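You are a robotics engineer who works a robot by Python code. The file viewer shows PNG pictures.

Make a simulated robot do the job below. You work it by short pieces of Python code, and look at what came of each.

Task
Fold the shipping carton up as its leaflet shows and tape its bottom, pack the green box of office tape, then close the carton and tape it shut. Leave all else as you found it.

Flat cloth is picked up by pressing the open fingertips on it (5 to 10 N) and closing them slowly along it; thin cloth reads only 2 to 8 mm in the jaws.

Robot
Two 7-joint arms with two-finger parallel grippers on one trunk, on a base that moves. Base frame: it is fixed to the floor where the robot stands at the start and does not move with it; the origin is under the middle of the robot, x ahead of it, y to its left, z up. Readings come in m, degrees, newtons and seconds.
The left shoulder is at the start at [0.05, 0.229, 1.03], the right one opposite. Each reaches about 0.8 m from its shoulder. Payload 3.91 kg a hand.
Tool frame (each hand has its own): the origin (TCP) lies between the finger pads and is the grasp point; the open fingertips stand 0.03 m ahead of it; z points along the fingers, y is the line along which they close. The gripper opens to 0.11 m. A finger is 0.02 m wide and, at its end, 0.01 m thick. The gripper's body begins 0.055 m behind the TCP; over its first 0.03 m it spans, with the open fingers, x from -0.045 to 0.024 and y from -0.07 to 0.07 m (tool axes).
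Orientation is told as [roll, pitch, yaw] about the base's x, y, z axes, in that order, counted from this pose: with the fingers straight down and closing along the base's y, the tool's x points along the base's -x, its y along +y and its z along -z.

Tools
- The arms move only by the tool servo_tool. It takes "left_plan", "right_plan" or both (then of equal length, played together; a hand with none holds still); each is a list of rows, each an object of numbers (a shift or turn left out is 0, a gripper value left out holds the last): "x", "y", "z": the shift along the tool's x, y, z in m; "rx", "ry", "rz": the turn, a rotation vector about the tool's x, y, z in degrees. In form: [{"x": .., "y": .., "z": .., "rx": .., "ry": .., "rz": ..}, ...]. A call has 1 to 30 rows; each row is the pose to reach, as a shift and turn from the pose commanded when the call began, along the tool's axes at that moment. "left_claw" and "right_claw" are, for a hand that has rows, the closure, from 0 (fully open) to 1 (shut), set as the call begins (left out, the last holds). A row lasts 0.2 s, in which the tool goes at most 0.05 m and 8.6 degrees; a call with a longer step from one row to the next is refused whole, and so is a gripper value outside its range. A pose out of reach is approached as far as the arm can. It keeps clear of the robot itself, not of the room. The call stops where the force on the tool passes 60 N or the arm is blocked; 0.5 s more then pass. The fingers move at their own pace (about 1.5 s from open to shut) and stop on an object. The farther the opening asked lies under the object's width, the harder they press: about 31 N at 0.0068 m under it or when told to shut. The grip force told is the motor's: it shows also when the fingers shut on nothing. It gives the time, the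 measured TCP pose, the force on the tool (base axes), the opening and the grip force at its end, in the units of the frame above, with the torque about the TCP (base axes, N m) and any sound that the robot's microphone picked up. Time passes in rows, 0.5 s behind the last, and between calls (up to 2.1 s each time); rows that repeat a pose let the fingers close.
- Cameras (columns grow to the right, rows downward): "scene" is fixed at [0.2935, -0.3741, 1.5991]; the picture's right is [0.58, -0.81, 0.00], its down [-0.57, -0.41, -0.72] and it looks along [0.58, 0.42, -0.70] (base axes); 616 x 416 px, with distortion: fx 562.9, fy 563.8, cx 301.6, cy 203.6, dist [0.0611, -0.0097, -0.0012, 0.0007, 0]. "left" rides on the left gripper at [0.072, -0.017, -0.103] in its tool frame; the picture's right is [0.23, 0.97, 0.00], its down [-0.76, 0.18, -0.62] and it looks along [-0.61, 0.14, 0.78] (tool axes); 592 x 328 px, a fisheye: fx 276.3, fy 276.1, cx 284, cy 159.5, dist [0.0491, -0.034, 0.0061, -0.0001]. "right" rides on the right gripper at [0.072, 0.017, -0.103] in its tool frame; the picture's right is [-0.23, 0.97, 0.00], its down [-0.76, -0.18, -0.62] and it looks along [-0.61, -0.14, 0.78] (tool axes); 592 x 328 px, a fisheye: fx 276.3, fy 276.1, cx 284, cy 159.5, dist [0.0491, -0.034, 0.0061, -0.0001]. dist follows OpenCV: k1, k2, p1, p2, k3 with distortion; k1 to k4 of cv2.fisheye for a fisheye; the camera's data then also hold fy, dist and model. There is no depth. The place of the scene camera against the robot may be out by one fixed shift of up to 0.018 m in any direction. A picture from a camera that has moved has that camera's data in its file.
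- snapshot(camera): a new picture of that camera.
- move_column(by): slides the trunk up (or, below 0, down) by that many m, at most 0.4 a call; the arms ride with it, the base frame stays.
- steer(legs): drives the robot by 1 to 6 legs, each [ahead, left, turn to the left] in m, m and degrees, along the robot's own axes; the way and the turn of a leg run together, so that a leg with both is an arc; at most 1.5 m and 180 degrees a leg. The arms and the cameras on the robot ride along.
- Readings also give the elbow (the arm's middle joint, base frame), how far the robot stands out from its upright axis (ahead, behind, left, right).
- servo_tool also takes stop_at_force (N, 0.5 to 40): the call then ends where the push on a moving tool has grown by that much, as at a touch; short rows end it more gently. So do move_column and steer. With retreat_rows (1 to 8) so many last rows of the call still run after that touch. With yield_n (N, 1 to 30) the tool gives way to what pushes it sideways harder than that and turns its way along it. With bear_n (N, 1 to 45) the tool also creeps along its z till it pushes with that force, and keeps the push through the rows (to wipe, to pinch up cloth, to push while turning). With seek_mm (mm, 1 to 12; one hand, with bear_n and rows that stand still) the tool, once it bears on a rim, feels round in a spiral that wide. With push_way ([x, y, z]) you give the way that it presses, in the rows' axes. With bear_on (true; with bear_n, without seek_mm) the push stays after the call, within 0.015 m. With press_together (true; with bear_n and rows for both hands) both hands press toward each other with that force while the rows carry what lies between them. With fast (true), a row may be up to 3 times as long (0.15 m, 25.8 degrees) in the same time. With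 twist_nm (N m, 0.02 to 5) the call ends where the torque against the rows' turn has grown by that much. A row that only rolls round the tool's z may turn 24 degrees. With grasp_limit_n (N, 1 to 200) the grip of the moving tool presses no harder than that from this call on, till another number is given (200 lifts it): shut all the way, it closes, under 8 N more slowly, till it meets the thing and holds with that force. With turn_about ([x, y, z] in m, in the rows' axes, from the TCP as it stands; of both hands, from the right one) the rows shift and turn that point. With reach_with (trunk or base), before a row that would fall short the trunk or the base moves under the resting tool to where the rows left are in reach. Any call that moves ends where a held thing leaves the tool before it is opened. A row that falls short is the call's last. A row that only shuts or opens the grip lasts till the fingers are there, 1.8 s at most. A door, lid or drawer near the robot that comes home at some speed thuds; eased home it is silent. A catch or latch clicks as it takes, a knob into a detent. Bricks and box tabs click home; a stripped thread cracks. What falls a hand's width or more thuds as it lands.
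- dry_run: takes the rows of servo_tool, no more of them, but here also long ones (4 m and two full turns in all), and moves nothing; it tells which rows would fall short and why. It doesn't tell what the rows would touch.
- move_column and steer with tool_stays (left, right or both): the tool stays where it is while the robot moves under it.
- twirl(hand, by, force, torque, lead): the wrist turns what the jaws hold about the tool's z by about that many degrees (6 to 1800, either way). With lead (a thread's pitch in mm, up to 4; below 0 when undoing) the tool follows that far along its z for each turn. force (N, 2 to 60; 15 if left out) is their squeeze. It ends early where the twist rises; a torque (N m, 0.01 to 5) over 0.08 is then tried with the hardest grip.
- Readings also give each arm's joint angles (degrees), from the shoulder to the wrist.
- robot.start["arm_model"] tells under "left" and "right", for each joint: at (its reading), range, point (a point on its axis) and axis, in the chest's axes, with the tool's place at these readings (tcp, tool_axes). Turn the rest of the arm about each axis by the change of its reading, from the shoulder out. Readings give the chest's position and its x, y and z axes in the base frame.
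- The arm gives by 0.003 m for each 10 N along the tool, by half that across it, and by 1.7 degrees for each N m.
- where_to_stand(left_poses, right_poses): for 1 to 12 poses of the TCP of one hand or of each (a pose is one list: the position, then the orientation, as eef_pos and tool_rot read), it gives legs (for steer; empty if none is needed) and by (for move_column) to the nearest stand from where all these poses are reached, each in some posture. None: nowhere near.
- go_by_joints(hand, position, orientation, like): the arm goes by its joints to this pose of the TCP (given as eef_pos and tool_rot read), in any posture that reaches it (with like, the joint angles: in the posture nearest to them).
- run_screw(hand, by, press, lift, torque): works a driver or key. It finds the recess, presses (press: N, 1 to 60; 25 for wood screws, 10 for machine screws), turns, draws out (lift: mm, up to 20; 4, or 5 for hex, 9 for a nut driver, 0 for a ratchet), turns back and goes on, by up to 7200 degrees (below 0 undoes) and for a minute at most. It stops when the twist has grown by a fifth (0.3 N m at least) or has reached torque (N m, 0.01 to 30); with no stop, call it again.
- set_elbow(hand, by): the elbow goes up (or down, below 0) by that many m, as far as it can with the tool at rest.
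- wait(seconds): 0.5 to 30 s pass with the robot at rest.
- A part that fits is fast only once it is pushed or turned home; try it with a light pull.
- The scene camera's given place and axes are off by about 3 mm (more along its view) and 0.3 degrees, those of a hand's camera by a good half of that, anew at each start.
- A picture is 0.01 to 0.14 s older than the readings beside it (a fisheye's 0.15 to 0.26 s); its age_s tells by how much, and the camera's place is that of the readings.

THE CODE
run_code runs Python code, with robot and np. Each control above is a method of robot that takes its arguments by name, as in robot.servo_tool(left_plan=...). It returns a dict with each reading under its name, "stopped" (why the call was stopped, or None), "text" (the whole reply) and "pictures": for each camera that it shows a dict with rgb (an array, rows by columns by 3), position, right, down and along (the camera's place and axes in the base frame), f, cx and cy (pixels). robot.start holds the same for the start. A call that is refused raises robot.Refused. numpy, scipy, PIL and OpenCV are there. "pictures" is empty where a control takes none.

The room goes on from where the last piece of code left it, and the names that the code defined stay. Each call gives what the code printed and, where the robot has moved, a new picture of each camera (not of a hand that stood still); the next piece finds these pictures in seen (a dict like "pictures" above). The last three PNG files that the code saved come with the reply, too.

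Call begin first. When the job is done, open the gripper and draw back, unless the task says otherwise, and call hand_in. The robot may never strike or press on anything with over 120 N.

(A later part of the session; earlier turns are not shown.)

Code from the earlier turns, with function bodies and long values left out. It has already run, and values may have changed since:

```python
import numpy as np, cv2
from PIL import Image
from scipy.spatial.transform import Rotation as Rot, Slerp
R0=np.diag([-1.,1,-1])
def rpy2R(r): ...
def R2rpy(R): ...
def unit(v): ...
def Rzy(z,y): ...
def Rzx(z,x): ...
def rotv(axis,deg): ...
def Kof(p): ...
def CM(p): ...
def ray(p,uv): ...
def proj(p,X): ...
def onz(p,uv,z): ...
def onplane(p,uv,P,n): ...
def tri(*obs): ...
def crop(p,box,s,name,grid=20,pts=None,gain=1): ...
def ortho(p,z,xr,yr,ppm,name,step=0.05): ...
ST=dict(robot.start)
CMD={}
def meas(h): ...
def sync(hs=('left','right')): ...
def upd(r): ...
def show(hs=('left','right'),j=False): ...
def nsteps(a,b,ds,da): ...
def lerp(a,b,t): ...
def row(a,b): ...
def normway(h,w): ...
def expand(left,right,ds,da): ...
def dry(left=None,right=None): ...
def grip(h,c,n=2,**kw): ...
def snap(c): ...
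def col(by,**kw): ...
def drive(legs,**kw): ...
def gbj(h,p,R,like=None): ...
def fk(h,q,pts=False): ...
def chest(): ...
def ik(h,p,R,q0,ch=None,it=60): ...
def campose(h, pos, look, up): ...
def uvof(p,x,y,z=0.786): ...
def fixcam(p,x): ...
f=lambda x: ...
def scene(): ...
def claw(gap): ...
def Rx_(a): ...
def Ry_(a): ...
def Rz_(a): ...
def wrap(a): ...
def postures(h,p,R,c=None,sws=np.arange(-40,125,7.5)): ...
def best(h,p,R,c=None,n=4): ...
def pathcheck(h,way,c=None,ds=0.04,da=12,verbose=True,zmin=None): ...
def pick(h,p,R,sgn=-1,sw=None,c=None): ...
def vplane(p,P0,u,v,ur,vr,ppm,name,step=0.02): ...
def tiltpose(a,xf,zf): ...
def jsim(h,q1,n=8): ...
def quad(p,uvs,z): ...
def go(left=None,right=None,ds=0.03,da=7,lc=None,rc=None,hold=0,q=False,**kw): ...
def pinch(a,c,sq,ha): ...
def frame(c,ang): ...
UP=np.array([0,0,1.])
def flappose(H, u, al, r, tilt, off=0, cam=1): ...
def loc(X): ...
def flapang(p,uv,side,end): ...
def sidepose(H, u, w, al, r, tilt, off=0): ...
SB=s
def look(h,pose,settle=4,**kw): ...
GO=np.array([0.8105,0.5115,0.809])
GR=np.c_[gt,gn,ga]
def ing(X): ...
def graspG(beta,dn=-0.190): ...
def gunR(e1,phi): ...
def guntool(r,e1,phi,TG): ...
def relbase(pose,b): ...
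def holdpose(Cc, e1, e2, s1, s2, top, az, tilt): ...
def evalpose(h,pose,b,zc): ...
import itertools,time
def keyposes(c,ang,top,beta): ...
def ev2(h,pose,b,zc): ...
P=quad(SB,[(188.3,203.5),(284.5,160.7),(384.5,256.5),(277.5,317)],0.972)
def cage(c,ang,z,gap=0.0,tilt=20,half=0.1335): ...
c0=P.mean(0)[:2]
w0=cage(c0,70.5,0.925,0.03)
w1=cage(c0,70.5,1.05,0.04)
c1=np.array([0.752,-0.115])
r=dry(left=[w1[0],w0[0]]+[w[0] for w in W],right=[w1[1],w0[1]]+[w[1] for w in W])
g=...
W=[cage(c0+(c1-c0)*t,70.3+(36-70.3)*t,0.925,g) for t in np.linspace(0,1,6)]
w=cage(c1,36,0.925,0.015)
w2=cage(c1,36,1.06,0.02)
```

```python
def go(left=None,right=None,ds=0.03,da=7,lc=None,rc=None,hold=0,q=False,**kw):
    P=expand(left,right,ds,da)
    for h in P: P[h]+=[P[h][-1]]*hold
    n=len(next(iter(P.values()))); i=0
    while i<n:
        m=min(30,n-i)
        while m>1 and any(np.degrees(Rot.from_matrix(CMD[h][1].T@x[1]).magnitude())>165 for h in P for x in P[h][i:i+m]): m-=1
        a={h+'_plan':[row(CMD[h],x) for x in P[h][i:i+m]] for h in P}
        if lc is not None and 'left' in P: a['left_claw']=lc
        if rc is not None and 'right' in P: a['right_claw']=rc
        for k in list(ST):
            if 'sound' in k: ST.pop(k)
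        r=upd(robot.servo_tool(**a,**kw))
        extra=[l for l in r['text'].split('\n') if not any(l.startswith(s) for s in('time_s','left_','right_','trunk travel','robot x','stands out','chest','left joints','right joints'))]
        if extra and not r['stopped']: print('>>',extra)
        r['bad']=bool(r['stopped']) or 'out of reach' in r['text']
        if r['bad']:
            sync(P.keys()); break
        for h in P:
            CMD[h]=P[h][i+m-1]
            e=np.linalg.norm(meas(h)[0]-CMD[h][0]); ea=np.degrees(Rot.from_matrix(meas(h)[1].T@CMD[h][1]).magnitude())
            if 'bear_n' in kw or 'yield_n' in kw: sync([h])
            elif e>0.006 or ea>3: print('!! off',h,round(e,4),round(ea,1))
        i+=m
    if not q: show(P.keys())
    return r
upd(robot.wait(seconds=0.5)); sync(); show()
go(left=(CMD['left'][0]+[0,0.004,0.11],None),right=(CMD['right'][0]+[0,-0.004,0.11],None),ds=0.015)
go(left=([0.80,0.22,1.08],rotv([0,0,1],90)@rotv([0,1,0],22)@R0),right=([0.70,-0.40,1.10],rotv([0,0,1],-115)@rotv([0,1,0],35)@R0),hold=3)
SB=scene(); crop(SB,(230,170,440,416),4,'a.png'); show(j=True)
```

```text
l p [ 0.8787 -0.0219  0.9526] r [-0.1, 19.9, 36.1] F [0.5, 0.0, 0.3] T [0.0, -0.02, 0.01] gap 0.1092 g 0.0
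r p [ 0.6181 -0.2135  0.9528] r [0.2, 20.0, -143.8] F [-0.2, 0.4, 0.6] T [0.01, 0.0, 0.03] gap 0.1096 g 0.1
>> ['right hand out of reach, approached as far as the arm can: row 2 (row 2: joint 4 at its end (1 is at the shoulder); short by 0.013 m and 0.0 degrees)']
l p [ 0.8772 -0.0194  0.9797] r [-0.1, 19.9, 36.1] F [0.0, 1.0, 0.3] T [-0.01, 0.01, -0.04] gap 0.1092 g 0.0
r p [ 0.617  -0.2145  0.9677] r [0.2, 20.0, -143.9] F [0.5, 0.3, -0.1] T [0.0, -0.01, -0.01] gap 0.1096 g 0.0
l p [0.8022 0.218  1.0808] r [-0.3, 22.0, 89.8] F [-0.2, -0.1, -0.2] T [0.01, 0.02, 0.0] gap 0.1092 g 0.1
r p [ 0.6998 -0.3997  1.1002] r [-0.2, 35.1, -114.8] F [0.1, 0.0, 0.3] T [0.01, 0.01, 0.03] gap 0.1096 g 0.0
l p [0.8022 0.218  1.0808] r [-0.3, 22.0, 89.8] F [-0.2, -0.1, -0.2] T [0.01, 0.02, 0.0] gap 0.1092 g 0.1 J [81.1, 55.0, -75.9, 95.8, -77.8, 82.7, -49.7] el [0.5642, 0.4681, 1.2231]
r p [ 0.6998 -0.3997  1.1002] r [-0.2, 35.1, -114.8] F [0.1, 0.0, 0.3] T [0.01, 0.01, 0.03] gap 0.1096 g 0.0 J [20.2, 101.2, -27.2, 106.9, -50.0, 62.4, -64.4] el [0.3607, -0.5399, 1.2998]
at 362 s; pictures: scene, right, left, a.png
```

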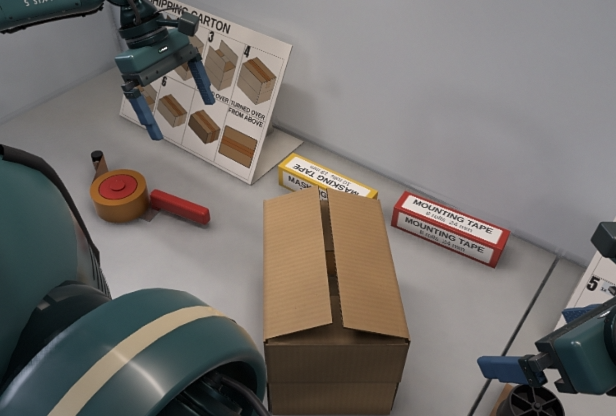

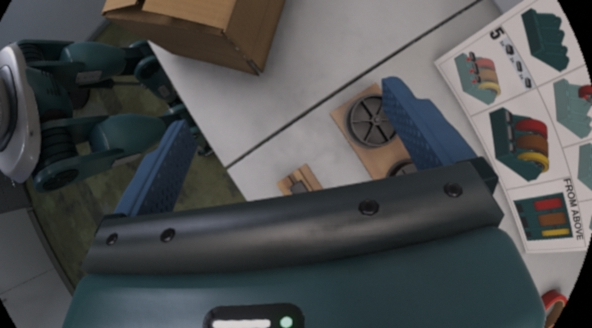

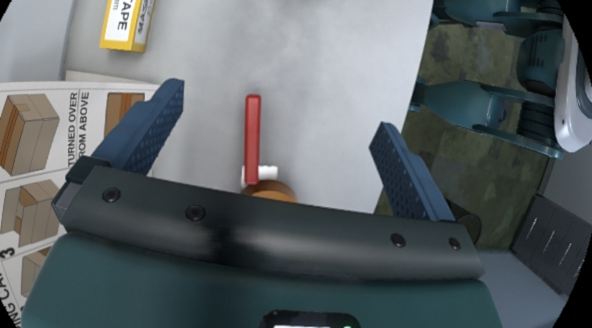

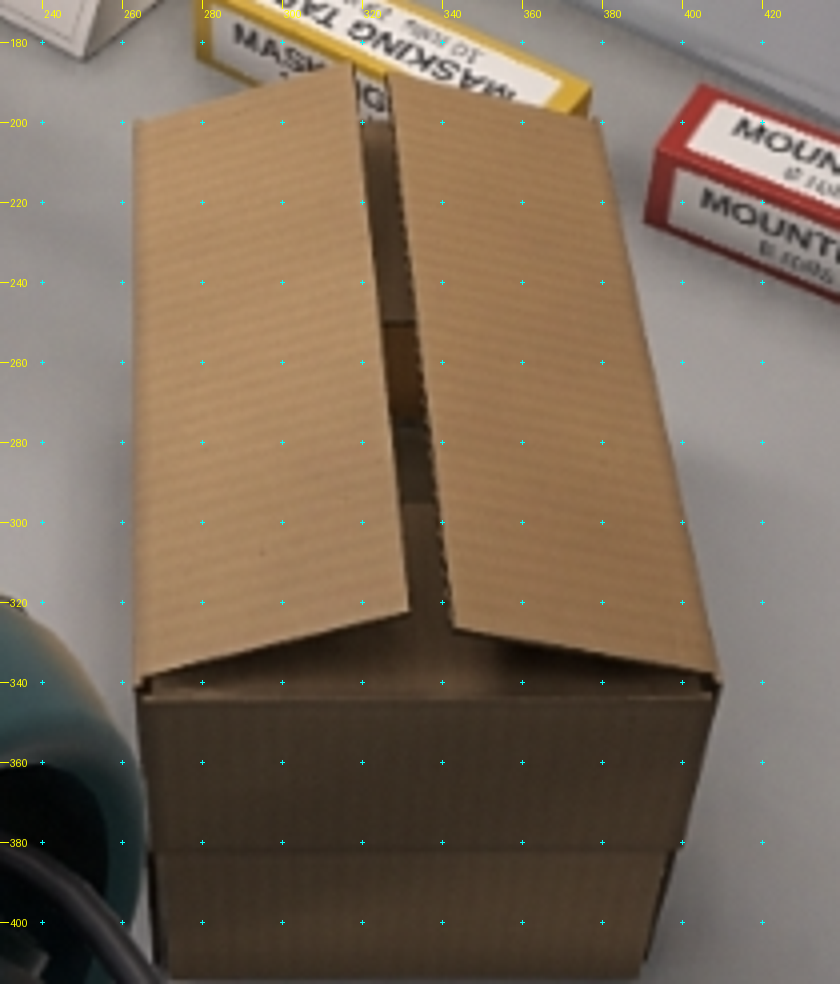

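```python
P=quad(SB,[(263,340.5),(263,199.5),(379.5,199),(409.7,339.7)],0.971); print(P.mean(0))
_go=go
class Short(Exception): pass
def go(*a,ok=False,**k):
    r=_go(*a,**k)
    if 'out of reach' in r['text'] and not ok: raise Short('out of reach')
    if r['stopped'] and not ok and 'stop_at_force' not in k: raise Short(r['stopped'])
    return r
TG=graspG(22,-0.183)
gp=(GO+GR@TG[0],GR@TG[1]); print(gp[0],R2rpy(gp[1]))
pre=(gp[0]-gp[1][:,2]*0.06,gp[1])
go(left=[(pre[0]+UP*0.06,gp[1]),pre],lc=claw(0.04),ds=0.02,hold=5)
p=snap('left'); ortho(p,0.822,(0.76,0.87),(0.24,0.39),7000,'a.png',0.01)
```

```text
[ 0.5957 -0.1178  0.971 ] side 0.258 dir 38.5 ang 92.5
[0.7974 0.0427 0.971 ] side 0.186 dir -54.2 ang 87.2
[ 0.906  -0.1081  0.971 ] side 0.257 dir -141.6 ang 92.6
[ 0.7046 -0.2677  0.971 ] side 0.185 dir 126.0 ang 87.6
[ 0.7509 -0.1127  0.971 ]
[0.8088 0.3227 0.8176] [  0.     -22.      98.6242]
l p [0.8149 0.3012 0.8734] r [0.1, -22.1, 98.4] F [0.6, -0.2, 0.2] T [0.05, -0.02, -0.02] gap 0.0531 g 0.0
at 366 s; pictures: scene, left, a.png
```

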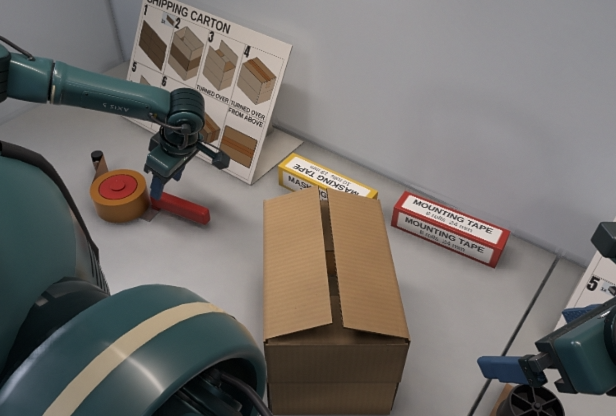

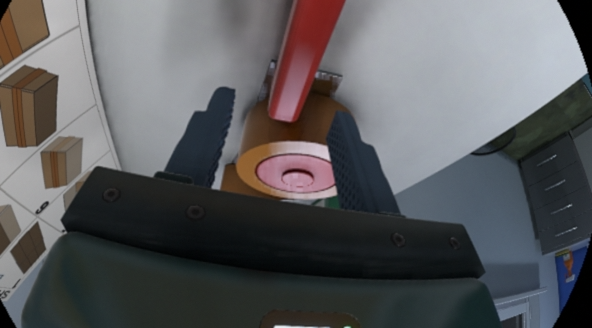

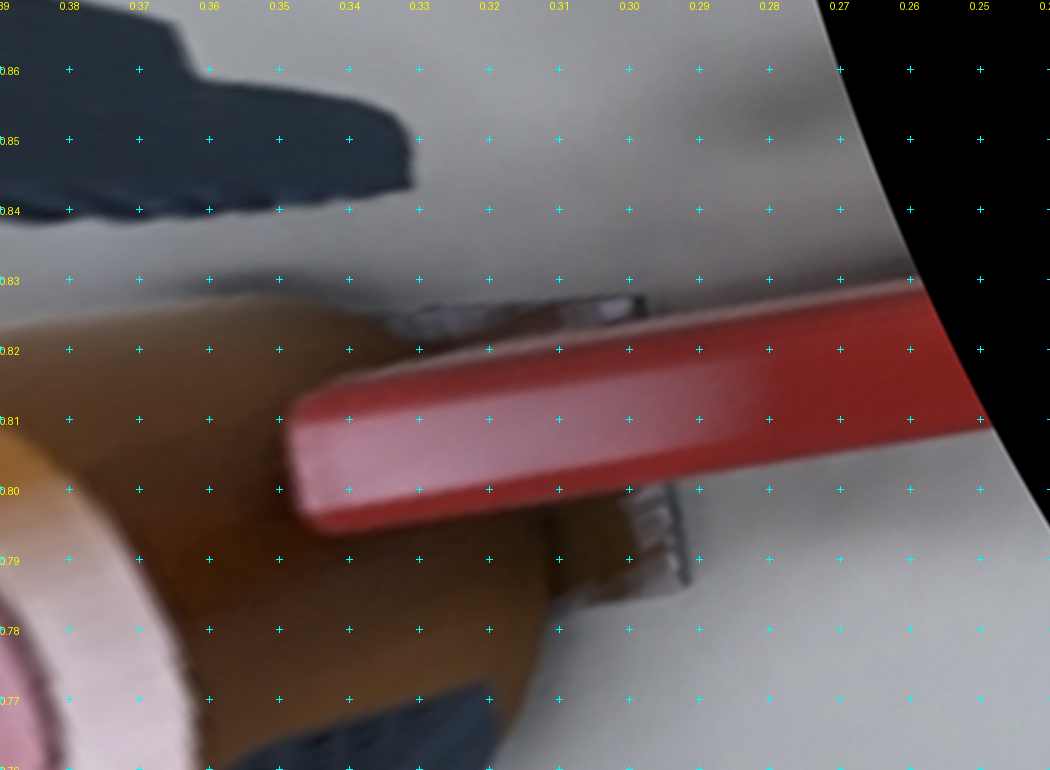

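```python
TG=graspG(22,-0.187)
gp=(GO+GR@TG[0],GR@TG[1])
go(left=(gp[0]-gp[1][:,2]*0.04,gp[1]),lc=claw(0.036),ds=0.01,hold=2)
go(left=gp,ds=0.004,stop_at_force=4)
go(left=gp,hold=2)
grip('left',1,4,grasp_limit_n=200)
GRASP=meas('left'); TGm=(GR.T@(GRASP[0]-GO),GR.T@GRASP[1])
p0=snap('left')
go(left=(gp[0]+UP*0.04,None),ds=0.005,hold=6)
p1=snap('left'); Image.fromarray(np.vstack([p0['rgb'][:220],p1['rgb'][:220]])).resize((1184,880)).save('a.png')
```

```text
l p [0.8144 0.3038 0.8564] r [0.2, -22.2, 98.4] F [-0.1, -0.2, 0.4] T [-0.01, -0.02, 0.02] gap 0.0376 g 0.0
l p [0.811  0.3183 0.819 ] r [-0.2, -22.4, 98.6] F [0.4, 0.0, -0.2] T [0.0, -0.06, -0.03] gap 0.0362 g 0.0
l p [0.8111 0.3183 0.8192] r [-0.3, -22.5, 98.7] F [0.0, 0.3, -1.2] T [0.01, 0.01, 0.02] gap 0.0362 g 0.0
l p [0.8111 0.3182 0.8193] r [-0.2, -22.4, 98.7] F [0.0, -1.5, -0.3] T [0.03, 0.08, 0.0] gap 0.022 g 31.8
l p [0.8133 0.3185 0.859 ] r [0.1, -22.2, 98.5] F [-0.6, -0.2, -4.0] T [-0.28, -0.15, -0.01] gap 0.022 g 31.2
at 376 s; pictures: scene, left, a.png
```

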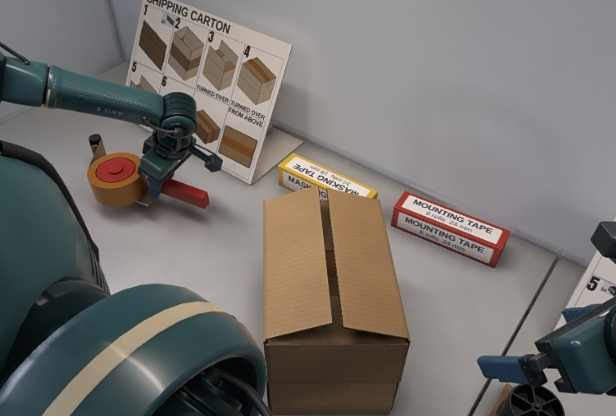

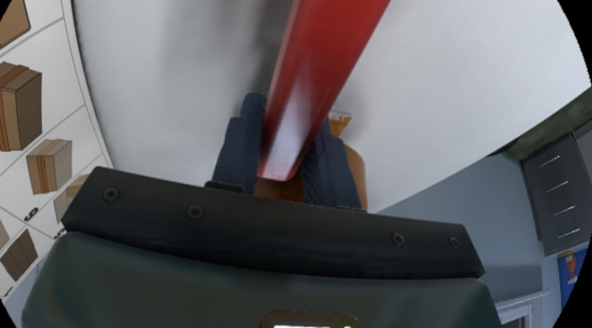

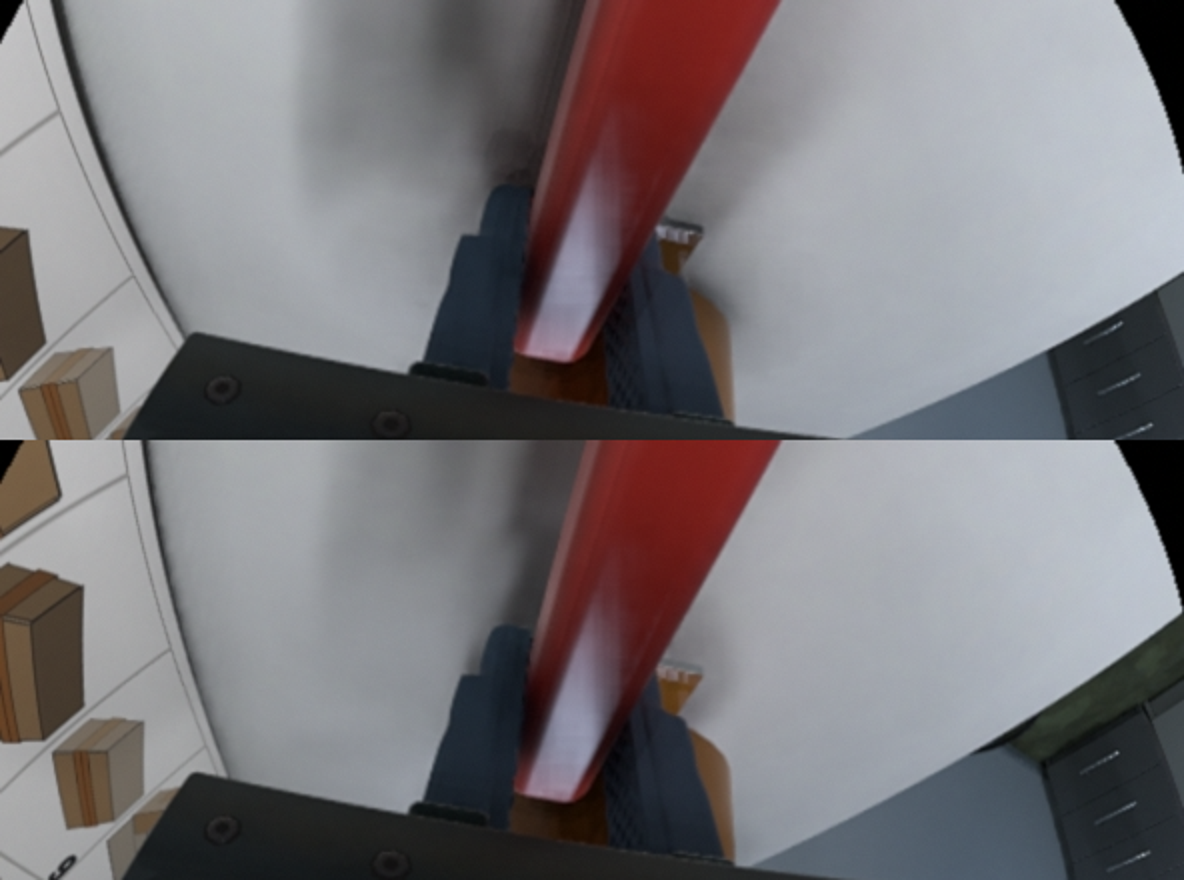

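```python
print(TGm[0],TG[0])
TG=(np.array([0.030,TGm[0][1],TGm[0][2]]),graspG(22.4)[1])
C,e1,e2=frame([0.751,-0.113],38)
mid=(np.array([0.78,0.30,1.02]),CMD['left'][1])
tgt=guntool([0.72,0.22,0.96],e1,0,TG)
print(np.degrees(Rot.from_matrix(mid[1].T@tgt[1]).magnitude()))
for t in np.linspace(0,1,6):
    p,R=lerp(mid,tgt,t); G=R@TG[1].T; print(np.round(p-G@TG[0],3),np.round(G[:,1],2))
dry(left=[mid,tgt])
```

```text
[ 0.0284 -0.1912 -0.0103] [ 0.03   -0.1905 -0.0086]
93.31106917978245
[0.781 0.493 1.008] [-0.15  0.99 -0.01]
[0.753 0.464 0.979] [-0.21  0.93 -0.31]
[0.733 0.418 0.955] [-0.22  0.78 -0.59]
[0.721 0.359 0.941] [-0.19  0.56 -0.81]
[0.717 0.291 0.942] [-0.11  0.29 -0.95]
[0.72 0.22 0.96] [-0.  0. -1.]
every row is in reach
at 376 s; pictures: scene
```

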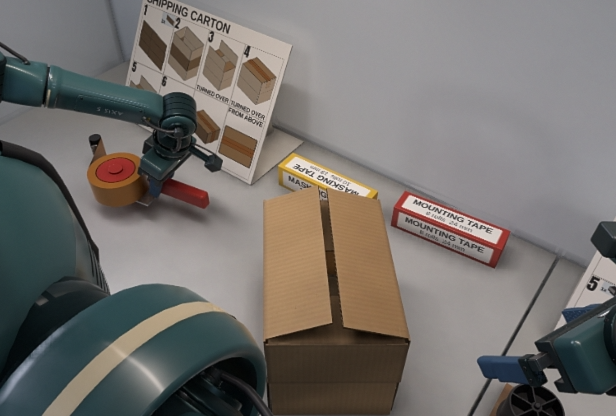

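```python
go(left=[mid,tgt],ds=0.015,da=4,hold=3)
def gunnow():
    p,R=meas('left'); G=R@TG[1].T; return p-G@TG[0],G
def gunpts():
    o,G=gunnow(); L=[]
    for a in(-0.026,0.026):
        L+=[o+G@np.array([0.012*np.cos(t),0.012*np.sin(t),a]) for t in np.arange(0,6.28,0.785)]
        L+=[o+G@np.array([0.0273,-0.0099,a])]
    L+=[o+G@np.array([0.059+0.054*np.cos(t),-0.1058+0.054*np.sin(t),-0.024]) for t in np.arange(0,6.28,0.5)]
    return np.array(L)
s=scene(); u=proj(s,gunnow()[0]).astype(int); print(u)
crop(s,(max(0,u[0]-100),max(0,u[1]-130),u[0]+60,u[1]+40),6,'a.png',pts=gunpts()); show(j=True)
```

```text
l p [0.6936 0.2098 1.1517] r [-0.7, 67.6, 127.2] F [-1.1, -0.6, -4.2] T [0.09, -0.06, -0.01] gap 0.022 g 31.3
[151 185]
l p [0.6936 0.2098 1.1517] r [-0.7, 67.6, 127.2] F [-1.1, -0.6, -4.2] T [0.09, -0.06, -0.01] gap 0.022 g 31.3 J [69.8, 97.3, -78.4, 139.5, -66.7, 17.1, -30.7] el [0.3537, 0.539, 1.2628]
r p [ 0.7    -0.3996  1.0999] r [-0.2, 34.9, -115.0] F [-0.2, -0.7, 0.3] T [-0.02, 0.0, 0.03] gap 0.1096 g 0.1 J [19.9, 100.8, -28.0, 106.9, -50.4, 61.4, -64.9] el [0.359, -0.538, 1.3058]
at 384 s; pictures: scene, left, a.png
```

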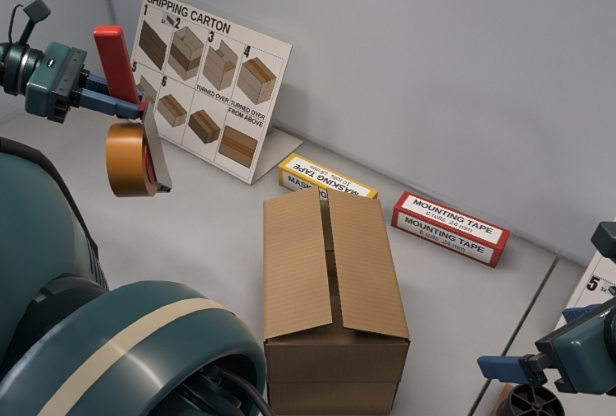

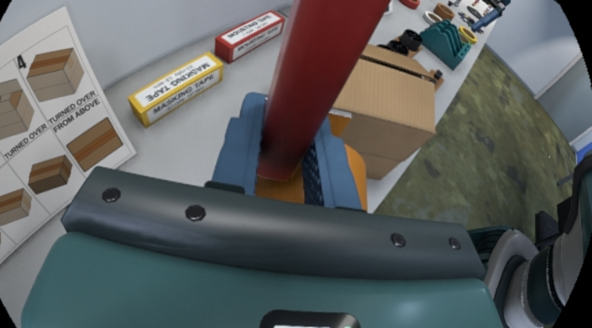

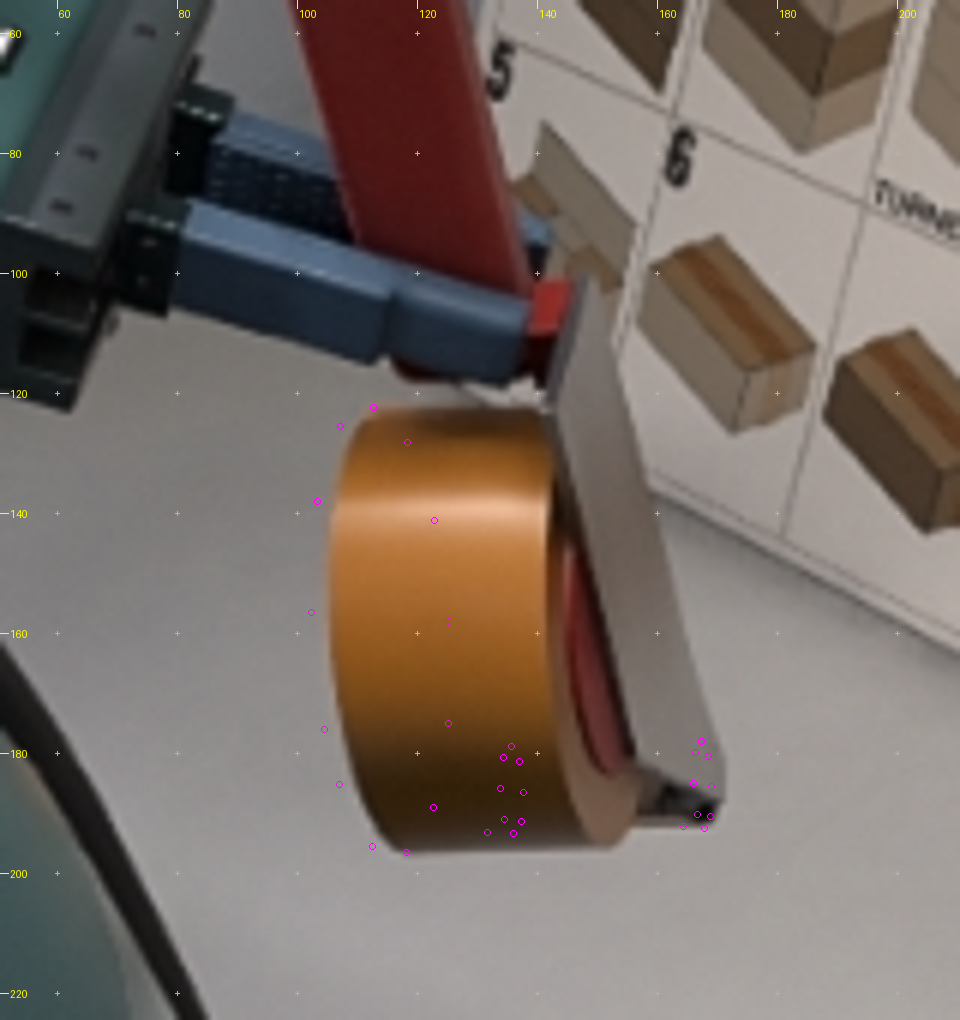

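```python
upd(robot.set_elbow(hand='right',by=-0.13)); show(['right'],True)
b=ST['robot x, y, heading']; print(b)
drive([[0.21-b[0],-0.085-b[1],0]])
TOP=0.972
def gp_(s,dz,f,off=0): return guntool(C+e1*s+e2*off+UP*(TOP+dz),e1,f,TG)
show(j=True); print(ST['chest position'])
dry(left=[gp_(-0.05,0.10,0,-0.1),gp_(-0.18,0.08,0),gp_(-0.18,-0.05,0),gp_(-0.146,-0.05,0),gp_(-0.146,0.012,0),gp_(0,0.012,0),gp_(0.13,0.012,-30),gp_(0.146,-0.05,-62)])
H1=holdpose(C,e1,e2,0.05,0,TOP,50,40); H2=holdpose(C,e1,e2,-0.02,0.06,TOP,75,45)
dry(right=[(H1[0]+UP*0.07+e2*0.1,H1[1]),(H1[0]+UP*0.07,H1[1]),H1,H2])
```

```text
r p [ 0.7002 -0.3996  1.1007] r [-0.2, 34.9, -115.0] F [0.4, -0.3, 1.5] T [-0.04, 0.01, 0.04] gap 0.1096 g 0.1 J [145.7, 97.3, -140.7, 106.9, -65.9, 75.6, -55.4] el [0.3575, -0.5395, 1.224]
[0.3142, -0.0011, -0.7]
l p [0.588  0.1302 1.152 ] r [-0.7, 67.6, 127.1] F [-0.2, -0.3, -4.4] T [0.07, -0.04, 0.0] gap 0.022 g 30.9
r p [ 0.5936 -0.4785  1.0997] r [-0.2, 34.9, -115.1] F [1.2, 0.3, 0.3] T [-0.01, -0.03, 0.02] gap 0.1096 g 0.0
base [0.2111, -0.0824, -0.7]
l p [0.588  0.1302 1.152 ] r [-0.7, 67.6, 127.1] F [-0.2, -0.3, -4.4] T [0.07, -0.04, 0.0] gap 0.022 g 30.9 J [73.6, 97.1, -81.9, 139.5, -67.7, 17.7, -29.7] el [0.2537, 0.4599, 1.2607]
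r p [ 0.5936 -0.4785  1.0997] r [-0.2, 34.9, -115.1] F [1.2, 0.3, 0.3] T [-0.01, -0.03, 0.02] gap 0.1096 g 0.0 J [147.9, 97.7, -142.3, 106.9, -66.3, 76.2, -55.2] el [0.2536, -0.6169, 1.2217]
[0.2114, -0.0795, 1.2543]
left hand would fall short: row 3, 4, 8 (row 3: joint 5 at its end (1 is at the shoulder); short by 0.02 m and 0.0 degrees; no clear posture reaches the last pose from here; it does with the base 0.2 m ahead and 0.0 to the left; with reach_with the robot looks for a place from which the rows are in reach)
every row is in reach
at 390 s; pictures: scene, right, left
```

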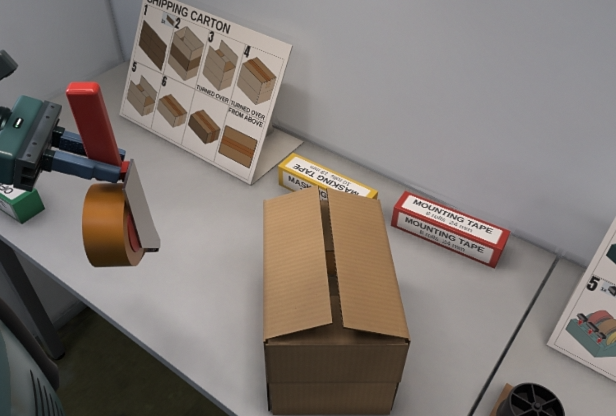

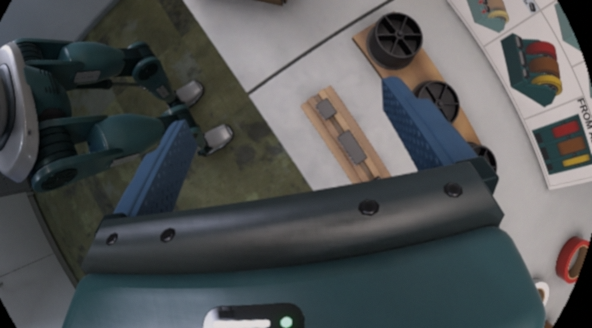

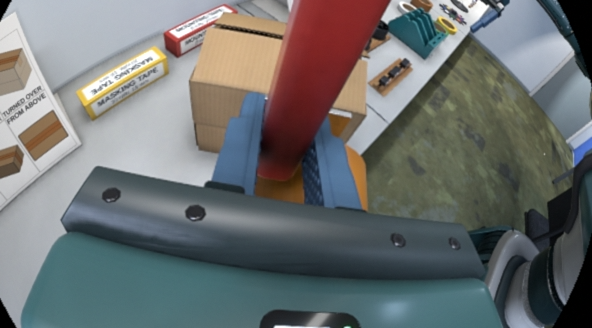

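```python
def pc(h,way,b,zc,**k):
    return pathcheck(h,[relbase(w,b) for w in way],c=[0,0,zc],**k)
pA=[gp_(-0.17,-0.05,5),gp_(-0.146,0.012,5),gp_(-0.04,0.012,0)]
pB=[gp_(-0.04,0.012,0),gp_(0.13,0.012,-30),gp_(0.146,-0.05,-62),gp_(0.146,-0.05,-25)]
for b,zc in(((0.21,-0.08,0),1.25),((0.21,-0.08,0),1.17),((0.21,-0.14,0),1.2),((0.24,-0.12,-10),1.2)):
    print('A',b,zc); pc('left',pA,b,zc,ds=0.06)
for b,zc in(((0.32,-0.02,0),1.25),((0.32,-0.02,0),1.17),((0.34,-0.06,0),1.17)):
    print('B',b,zc); pc('left',pB,b,zc,ds=0.06)
```

```text
A (0.21, -0.08, 0) 1.25
margin 16
  m18 sw65 [  51.    7.  -75.  122.    8.  -70. -136.] [0.29 0.25 1.06]
  m17 sw65 [  54.    7.  -71.  123.   13.  -73. -138.] [0.31 0.25 1.07]
  m16 sw65 [  57.    6.  -66.  124.   19.  -75. -140.] [0.32 0.24 1.09]
  m18 sw65 [  58.   13.  -63.  122.   25.  -69. -142.] [0.32 0.28 1.1 ]
  m20 sw65 [  59.   18.  -61.  120.   32.  -63. -145.] [0.31 0.31 1.11]
  m21 sw65 [  61.   23.  -59.  116.   39.  -57. -149.] [0.31 0.33 1.12]
  m21 sw65 [  61.   23.  -59.  116.   39.  -57. -149.] [0.31 0.33 1.12]
A (0.21, -0.08, 0) 1.17
margin 16
  m16 sw72 [  65.    4.  -70.  124.   20.  -79. -133.] [0.33 0.23 1.04]
  m17 sw72 [  68.    4.  -65.  123.   26.  -80. -135.] [0.34 0.23 1.06]
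  m18 sw72 [  72.    4.  -61.  122.   32.  -81. -137.] [0.35 0.23 1.08]
  m20 sw65 [  67.    7.  -55.  120.   35.  -78. -144.] [0.34 0.25 1.06]
  m22 sw65 [  69.   14.  -53.  118.   42.  -72. -146.] [0.34 0.29 1.07]
  m20 sw65 [  70.   19.  -53.  114.   48.  -65. -150.] [0.33 0.32 1.08]
  m20 sw65 [  70.   19.  -53.  114.   48.  -65. -150.] [0.33 0.32 1.08]
A (0.21, -0.14, 0) 1.2
margin 7
  m7 sw50 [  42.    8.  -57.  133.   16.  -80. -153.] [0.27 0.26 0.98]
  m7 sw50 [  46.    7.  -52.  133.   22.  -84. -154.] [0.28 0.25 1.  ]
  m8 sw50 [  51.    6.  -48.  132.   27.  -87. -154.] [0.3  0.24 1.02]
  m11 sw50 [  52.   12.  -44.  129.   35.  -81. -156.] [0.3  0.28 1.02]
  m12 sw50 [  54.   18.  -41.  125.   43.  -75. -158.] [0.3  0.31 1.04]
  m8 sw50 [  55.   23.  -39.  120.   50.  -69. -162.] [0.3  0.34 1.05]
  m8 sw50 [  55.   23.  -39.  120.   50.  -69. -162.] [0.3  0.34 1.05]
A (0.24, -0.12, -10) 1.2
margin -1
  m-1 sw50 [  40.    9.  -59.  141.    6.  -91. -147.] [0.25 0.26 0.97]
  m-1 sw50 [  44.    8.  -53.  141.   13.  -95. -148.] [0.27 0.25 0.99]
  m-1 sw50 [  49.    6.  -48.  141.   19.  -99. -148.] [0.29 0.25 1.01]
  m0 sw50 [  50.   15.  -42.  140.   28.  -92. -148.] [0.29 0.3  1.02]
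  m3 sw50 [  50.   24.  -38.  137.   37.  -84. -149.] [0.28 0.34 1.03]
  m7 sw50 [  50.   31.  -35.  133.   45.  -76. -152.] [0.27 0.38 1.04]
  m7 sw50 [  50.   31.  -35.  133.   45.  -76. -152.] [0.27 0.38 1.04]
B (0.32, -0.02, 0) 1.25
margin 12
  m12 sw118 [ 104.   15. -101.  128.   24.  -56.  -88.] [0.35 0.29 1.32]
  m20 sw102 [  95.   33.  -97.  120.   34.  -33. -103.] [0.32 0.38 1.27]
  m19 sw118 [ 111.   36. -121.  103.   37.    1.  -88.] [0.3  0.4  1.34]
  m16 sw118 [ 102.   34. -124.   80.   27.   27.  -68.] [0.31 0.39 1.3 ]
  m36 sw95 [ 74.  25. -95.  42.   0.  53. -42.] [0.33 0.34 1.17]
  m51 sw88 [ 74.  36. -87.  72. -25.  32. -37.] [0.3  0.4  1.18]
  m34 sw102 [  91.   39. -106.   91.  -30.   11.  -36.] [0.3  0.41 1.25]
  m34 sw102 [  91.   39. -106.   91.  -30.   11.  -36.] [0.3  0.41 1.25]
B (0.32, -0.02, 0) 1.17
margin 14
  m14 sw72 [  72.    6.  -59.  126. -145.   82.   48.] [0.35 0.25 1.08]
  m22 sw58 [  63.   19.  -46.  118. -129.   68.   36.] [0.32 0.31 1.05]
  m36 sw42 [  59.   21.  -34.  102. -111.   65.   20.] [0.31 0.33 1.03]
  m32 sw28 [ 54.  17. -22.  82. -99.  68.   6.] [0.3  0.31 1.01]
  m22 sw5 [ 54.   7.  -3.  53. -98.  78.  -7.] [0.31 0.27 1.01]
  m14 sw-2 [  48.   -1.    2.   76. -117.   84.   -6.] [0.29 0.23 0.98]
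  m15 sw5 [  45.   -0.   -6.   93. -125.   83.   -6.] [0.28 0.22 0.97]
  m15 sw5 [  45.   -0.   -6.   93. -125.   83.   -6.] [0.28 0.22 0.97]
B (0.34, -0.06, 0) 1.17
margin 5
  m6 sw58 [  60.    4.  -49.  134. -147.   93.   39.] [0.32 0.24 1.03]
  m14 sw42 [  53.   16.  -33.  126. -129.   79.   29.] [0.3 0.3 1. ]
  m32 sw28 [  50.   17.  -19.  108. -113.   77.   15.] [0.29 0.32 0.99]
  m23 sw5 [  48.    8.   -2.   87. -110.   85.    3.] [0.29 0.27 0.98]
  m15 sw-18 [  52.    0.   19.   59. -115.   93.   -7.] [0.31 0.24 0.99]
  m9 sw-18 [  46.   -6.   16.   82. -125.   96.  -10.] [0.29 0.2  0.97]
  m8 sw-10 [  43.   -7.    7.   99. -130.   96.  -12.] [0.27 0.2  0.96]
  m8 sw-10 [  43.   -7.    7.   99. -130.   96.  -12.] [0.27 0.2  0.96]
at 390 s; pictures: none, as the robot has not moved
```

```python
def marg(h,pose,b,zc,sws=np.arange(10,101,15.),sgn=1):
    p,R=relbase(pose,b); rs=[r for r in postures(h,p,R,[0,0,zc],sws=sws) if r[2][5]*sgn>0 and r[3][1]*(1 if h=='left' else -1)>0.22]
    return max(rs,key=lambda r:r[0]) if rs else (-50,0,np.zeros(7),np.zeros(3))
o=[]
for bx,by,hd,zc,f in itertools.product((0.15,0.19,0.23),(-0.2,-0.15,-0.1,-0.05),(0,-15),(1.1,1.17,1.25),(0,)):
    b=(bx,by,hd); a=[marg('left',w,b,zc) for w in(gp_(-0.16,-0.05,f),gp_(-0.146,0.012,f))]
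    W=relbase(H1,b); D=np.linalg.norm(W[0]-W[1][:,2]*0.19-[0.05,-0.229,zc]); rr=marg('right',H1,b,zc)
    o.append((round(min(a[0][0],a[1][0],rr[0],(0.605-D)*500)),b,zc,round(D,2),a[0][1],np.round(a[0][2]),np.round(rr[2])))
o.sort(key=lambda x:-x[0])
for x in o[:10]: print(x)
```

```text
(24, (0.19, -0.05, 0), 1.1, np.float64(0.55), np.float64(100.0), array([  95.,    9.,  -78.,  113., -138.,   62.,   64.]), array([ 91.,  23., -82.,  59., -61.,  73., -55.]))
(21, (0.23, -0.05, 0), 1.1, np.float64(0.51), np.float64(100.0), array([  94.,    6.,  -76.,  119., -140.,   69.,   68.]), array([ 90.,  30., -81.,  74., -64.,  70., -47.]))
(19, (0.19, -0.1, 0), 1.1, np.float64(0.56), np.float64(70.0), array([  72.,    8.,  -57.,  121., -142.,   77.,   43.]), array([ 98.,  16., -96.,  56., -50.,  66., -56.]))
(13, (0.19, -0.15, 0), 1.1, np.float64(0.57), np.float64(55.0), array([  61.,   10.,  -44.,  127., -140.,   84.,   32.]), array([ 96.,   9., -94.,  50., -52.,  65., -53.]))
(13, (0.19, -0.1, 0), 1.17, np.float64(0.56), np.float64(100.0), array([  90.,   19.,  -87.,  123., -149.,   56.,   71.]), array([ 91.,  17., -97.,  57., -52.,  60., -59.]))
(13, (0.23, -0.1, 0), 1.1, np.float64(0.52), np.float64(70.0), array([  70.,    5.,  -56.,  127., -145.,   85.,   47.]), array([ 99.,  23., -96.,  72., -54.,  61., -47.]))
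(12, (0.19, -0.05, 0), 1.17, np.float64(0.55), np.float64(100.0), array([  89.,    9.,  -86.,  115., -150.,   58.,   71.]), array([ 84.,  23., -83.,  60., -64.,  68., -58.]))
(11, (0.23, -0.1, 0), 1.17, np.float64(0.52), np.float64(100.0), array([  89.,   17.,  -86.,  129., -151.,   64.,   74.]), array([ 92.,  23., -98.,  72., -56.,  55., -51.]))
(11, (0.23, -0.05, -15), 1.1, np.float64(0.57), np.float64(85.0), array([  82.,   15.,  -65.,  129., -145.,   88.,   64.]), array([ 96.,   3., -92.,  49., -50.,  72., -62.]))
(10, (0.19, -0.15, 0), 1.17, np.float64(0.57), np.float64(40.0), array([  42.,    6.,  -42.,  130., -152.,   82.,   19.]), array([ 90.,   9., -96.,  51., -54.,  60., -56.]))
at 390 s; pictures: none, as the robot has not moved
```

```python
b=ST['robot x, y, heading']
drive([[0.19-b[0],-0.05-b[1],0]])
go(left=guntool([0.66,0.10,1.0],e1,0,TG),right=([0.66,-0.36,1.08],None),ds=0.02)
col(-0.15,tool_stays='both'); show(j=True)
dry(left=[gp_(-0.05,0.08,0,-0.1),gp_(-0.18,0.06,0),gp_(-0.18,-0.05,0),gp_(-0.146,-0.05,0),gp_(-0.146,0.012,0),gp_(0,0.012,0),gp_(0.13,0.012,-30)])
dry(right=[(H1[0]+UP*0.07+e2*0.1,H1[1]),(H1[0]+UP*0.07,H1[1]),H1,H2])
for b,zc in(((0.32,-0.02,0),1.10),((0.31,0.03,0),1.10)):
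    print('B',b,zc); pc('left',pB,b,zc,ds=0.08); print(marg('right',H2,b,zc))
```

```text
l p [0.5687 0.1631 1.1516] r [-0.7, 67.6, 127.1] F [-0.7, -0.2, -3.8] T [0.07, -0.03, -0.01] gap 0.022 g 31.3
r p [ 0.573  -0.4456  1.0996] r [-0.2, 34.9, -115.1] F [-1.4, -0.3, 0.0] T [-0.02, 0.03, -0.01] gap 0.1096 g 0.1
base [0.191, -0.0493, -0.8]
l p [0.6298 0.0889 1.1919] r [-0.8, 67.6, 127.1] F [-0.4, -0.5, -4.0] T [0.07, -0.03, 0.0] gap 0.022 g 31.5
r p [ 0.6621 -0.3595  1.0814] r [-0.2, 34.9, -115.1] F [-0.2, 0.1, -0.3] T [0.02, 0.03, 0.01] gap 0.1096 g 0.1
l p [0.6309 0.0885 1.1916] r [-0.7, 67.6, 127.2] F [-0.3, 0.5, -4.3] T [0.08, -0.03, 0.06] gap 0.022 g 30.8
r p [ 0.6617 -0.3595  1.0817] r [-0.2, 34.9, -115.1] F [-0.6, 0.1, 0.9] T [-0.01, 0.0, -0.03] gap 0.1096 g 0.1
chest [0.1911, -0.0466, 1.1056]
l p [0.6309 0.0885 1.1916] r [-0.7, 67.6, 127.2] F [-0.3, 0.5, -4.3] T [0.08, -0.03, 0.06] gap 0.022 g 30.8 J [97.2, 67.0, -64.2, 123.7, -81.6, 48.3, 12.9] el [0.3852, 0.4599, 1.1299]
r p [ 0.6617 -0.3595  1.0817] r [-0.2, 34.9, -115.1] F [-0.6, 0.1, 0.9] T [-0.01, 0.0, -0.03] gap 0.1096 g 0.1 J [130.6, 68.9, -117.3, 95.6, -51.8, 73.3, -42.7] el [0.341, -0.5596, 1.1828]
every row is in reach
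right hand would fall short: row 1 (row 1: the arm is stretched; short by 0.01 m and 1.0 degrees; another posture of the arm reaches the last pose; with reach_with the robot looks for a place from which the rows are in reach)
B (0.32, -0.02, 0) 1.1
margin 19
  m20 sw80 [  84.    5.  -55.  120. -134.   83.   50.] [0.36 0.24 1.08]
  m29 sw50 [  70.   14.  -37.  110. -121.   75.   32.] [0.34 0.29 1.01]
  m29 sw28 [  67.   14.  -22.   87. -107.   76.   14.] [0.34 0.3  1.  ]
  m25 sw12 [  59.   10.  -10.   70. -101.   78.    7.] [0.32 0.28 0.96]
  m21 sw5 [  57.    6.   -3.   67. -106.   81.    3.] [0.32 0.26 0.95]
  m22 sw12 [  55.    7.  -10.   84. -113.   81.    4.] [0.31 0.26 0.94]
  m24 sw20 [  57.    9.  -16.   91. -115.   79.    6.] [0.32 0.27 0.95]
(np.float64(29.803195287027833), np.float64(100.0), array([ 107.9041,   49.4318, -110.1968,   87.3157,  -33.0187,   77.3037,  -85.3821]), array([ 0.2575, -0.4523,  1.1598]))
B (0.31, 0.03, 0) 1.1
margin 23
  m23 sw118 [ 113.    8.  -81.  111. -125.   58.   71.] [0.33 0.25 1.22]
  m36 sw88 [  94.   22.  -69.  104. -112.   49.   48.] [0.34 0.33 1.13]
  m37 sw58 [ 80.  22. -49.  82. -93.  55.  19.] [0.34 0.33 1.06]
  m33 sw42 [ 68.  18. -38.  66. -81.  58.   8.] [0.33 0.31 1.  ]
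  m27 sw28 [ 62.  12. -24.  64. -92.  65.   5.] [0.33 0.28 0.97]
  m29 sw35 [  62.   14.  -30.   80. -104.   64.   10.] [0.33 0.29 0.97]
  m31 sw42 [  65.   16.  -36.   87. -108.   62.   13.] [0.33 0.3  0.99]
(np.float64(25.736548511551177), np.float64(100.0), array([ 109.879 ,   51.7437, -114.2635,   81.4748,  -31.3408,   83.1335,  -92.0971]), array([ 0.2468, -0.4611,  1.1624]))
at 396 s; pictures: scene, right, left
```

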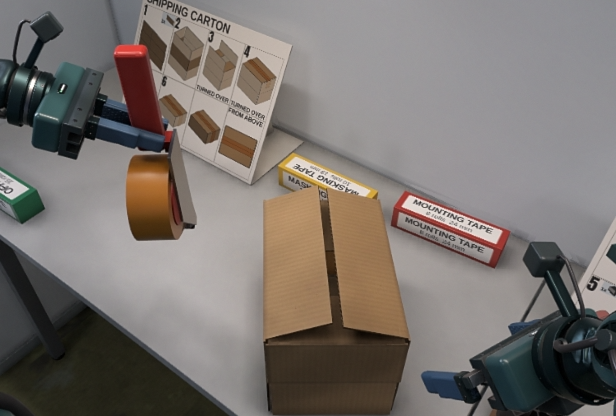

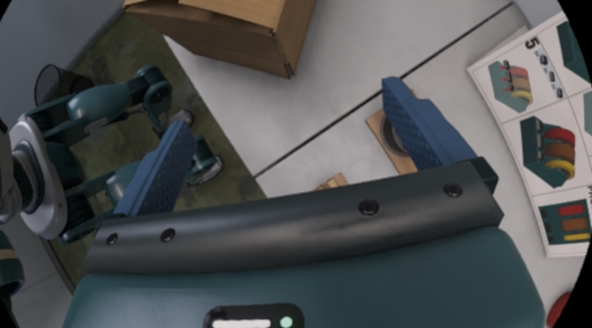

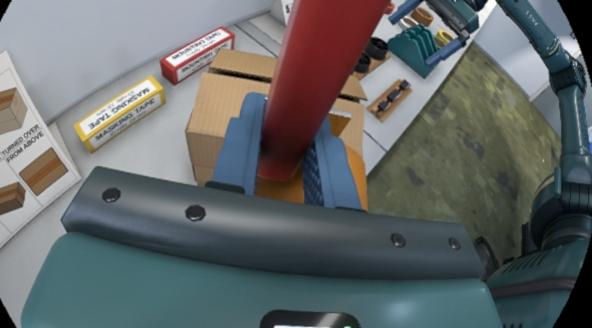

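```python
p=look('right',[([0.70,-0.25,1.12],H1[1]),(H1[0]+UP*0.10,H1[1])],rc=claw(0.05),ds=0.02,settle=6)
show(['right'],True)
def cview(p,z,name,s1=(-0.2,0.2),s2=(-0.13,0.13),ppm=3000): vplane(p,C+UP*z,e2,e1,s2,s1,ppm,name)
cview(p,0.969,'a.png')
```

```text
r p [ 0.7905 -0.1026  1.1006] r [0.0, 40.1, -92.0] F [0.1, -0.8, 0.1] T [0.01, -0.02, 0.02] gap 0.0496 g 0.1 J [111.2, 18.2, -106.0, 50.6, -34.3, 75.0, -61.0] el [0.5198, -0.3599, 1.2103]
at 401 s; pictures: scene, right, a.png
```

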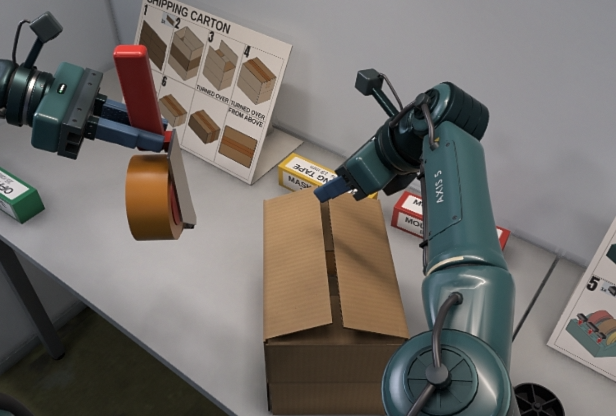

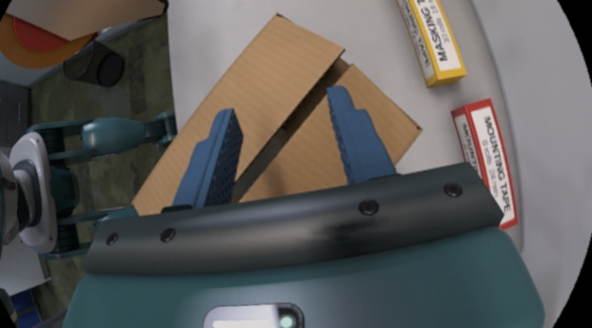

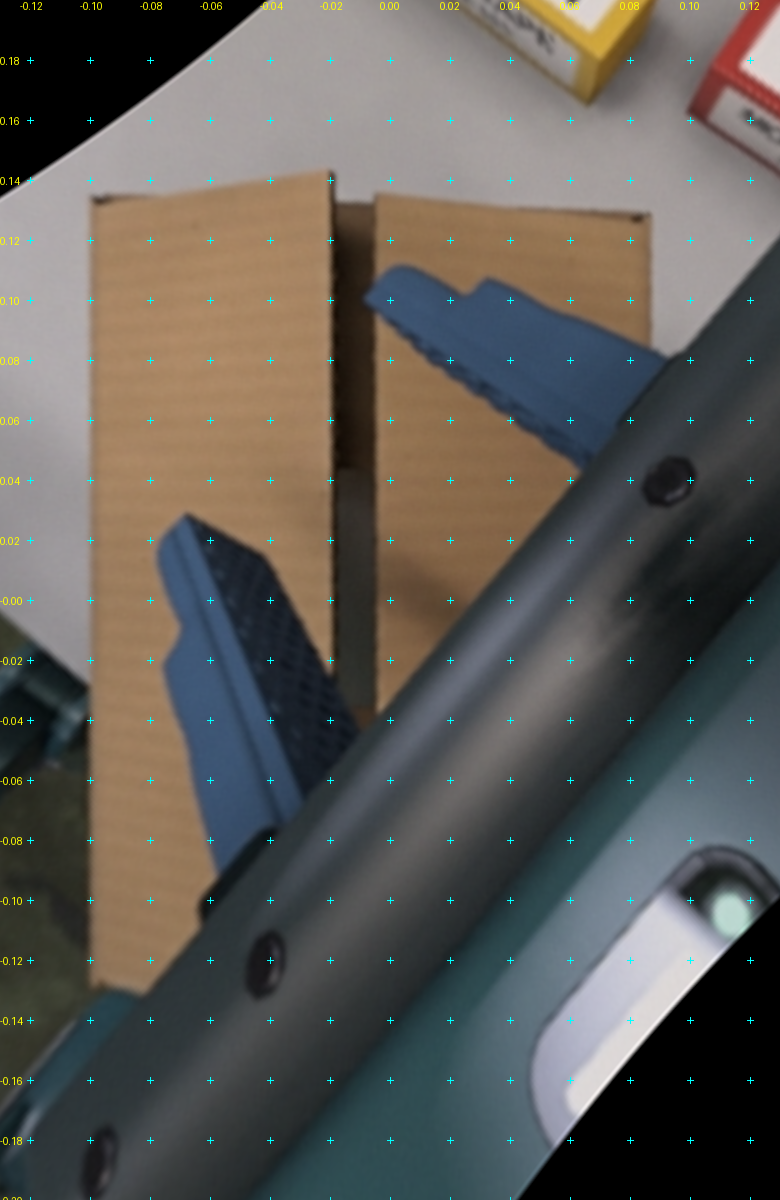

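```python
C=C-0.0055*e2
H1=holdpose(C,e1,e2,0.06,0,TOP,50,40)
go(right=(H1[0]+UP*0.045,H1[1]),rc=claw(0.06),ds=0.01,hold=2)
go(right=(H1[0]+UP*0.004,H1[1]),ds=0.004,hold=2)
for i in range(8):
    go(right=(CMD['right'][0]-UP*0.0015,None),hold=2)
    if ST['right_contact_force'][2]>12: break
s=scene(); crop(s,(230,170,440,416),4,'a.png')
```

```text
r p [ 0.7947 -0.0901  1.0456] r [0.0, 40.1, -92.0] F [0.4, 0.0, 0.4] T [0.04, -0.02, -0.02] gap 0.0598 g 0.0
r p [ 0.7948 -0.0892  1.0076] r [0.3, 40.3, -91.8] F [0.2, 2.0, 5.9] T [0.1, -0.04, 0.01] gap 0.0592 g 0.2
r p [ 0.7938 -0.0913  1.0053] r [0.4, 40.4, -91.6] F [0.1, 0.7, 5.2] T [0.12, -0.04, 0.02] gap 0.0593 g 0.1
r p [ 0.7943 -0.0905  1.004 ] r [0.4, 40.4, -91.6] F [1.2, 1.6, 5.6] T [0.12, -0.05, 0.0] gap 0.0593 g 0.1
r p [ 0.7943 -0.0905  1.0036] r [0.4, 40.4, -91.6] F [0.9, 1.7, 4.6] T [0.11, -0.04, 0.0] gap 0.0593 g 0.0
r p [ 0.7945 -0.0913  1.0022] r [0.4, 40.4, -91.6] F [3.5, 0.7, 6.5] T [0.13, -0.04, 0.02] gap 0.0594 g 0.0
r p [ 0.7945 -0.0913  1.002 ] r [0.5, 40.6, -91.6] F [2.1, 1.7, 7.4] T [0.14, 0.02, 0.03] gap 0.0594 g 0.0
!! off right 0.0062 0.7
r p [ 0.7945 -0.0914  1.0019] r [0.3, 40.6, -91.7] F [2.1, 1.3, 8.1] T [0.16, 0.02, 0.07] gap 0.0594 g 0.0
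!! off right 0.0078 0.8
r p [ 0.7949 -0.0908  1.002 ] r [0.2, 40.7, -91.6] F [-0.5, 0.3, 12.1] T [0.15, 0.07, 0.02] gap 0.0594 g 0.2
at 410 s; pictures: scene, right, a.png
```

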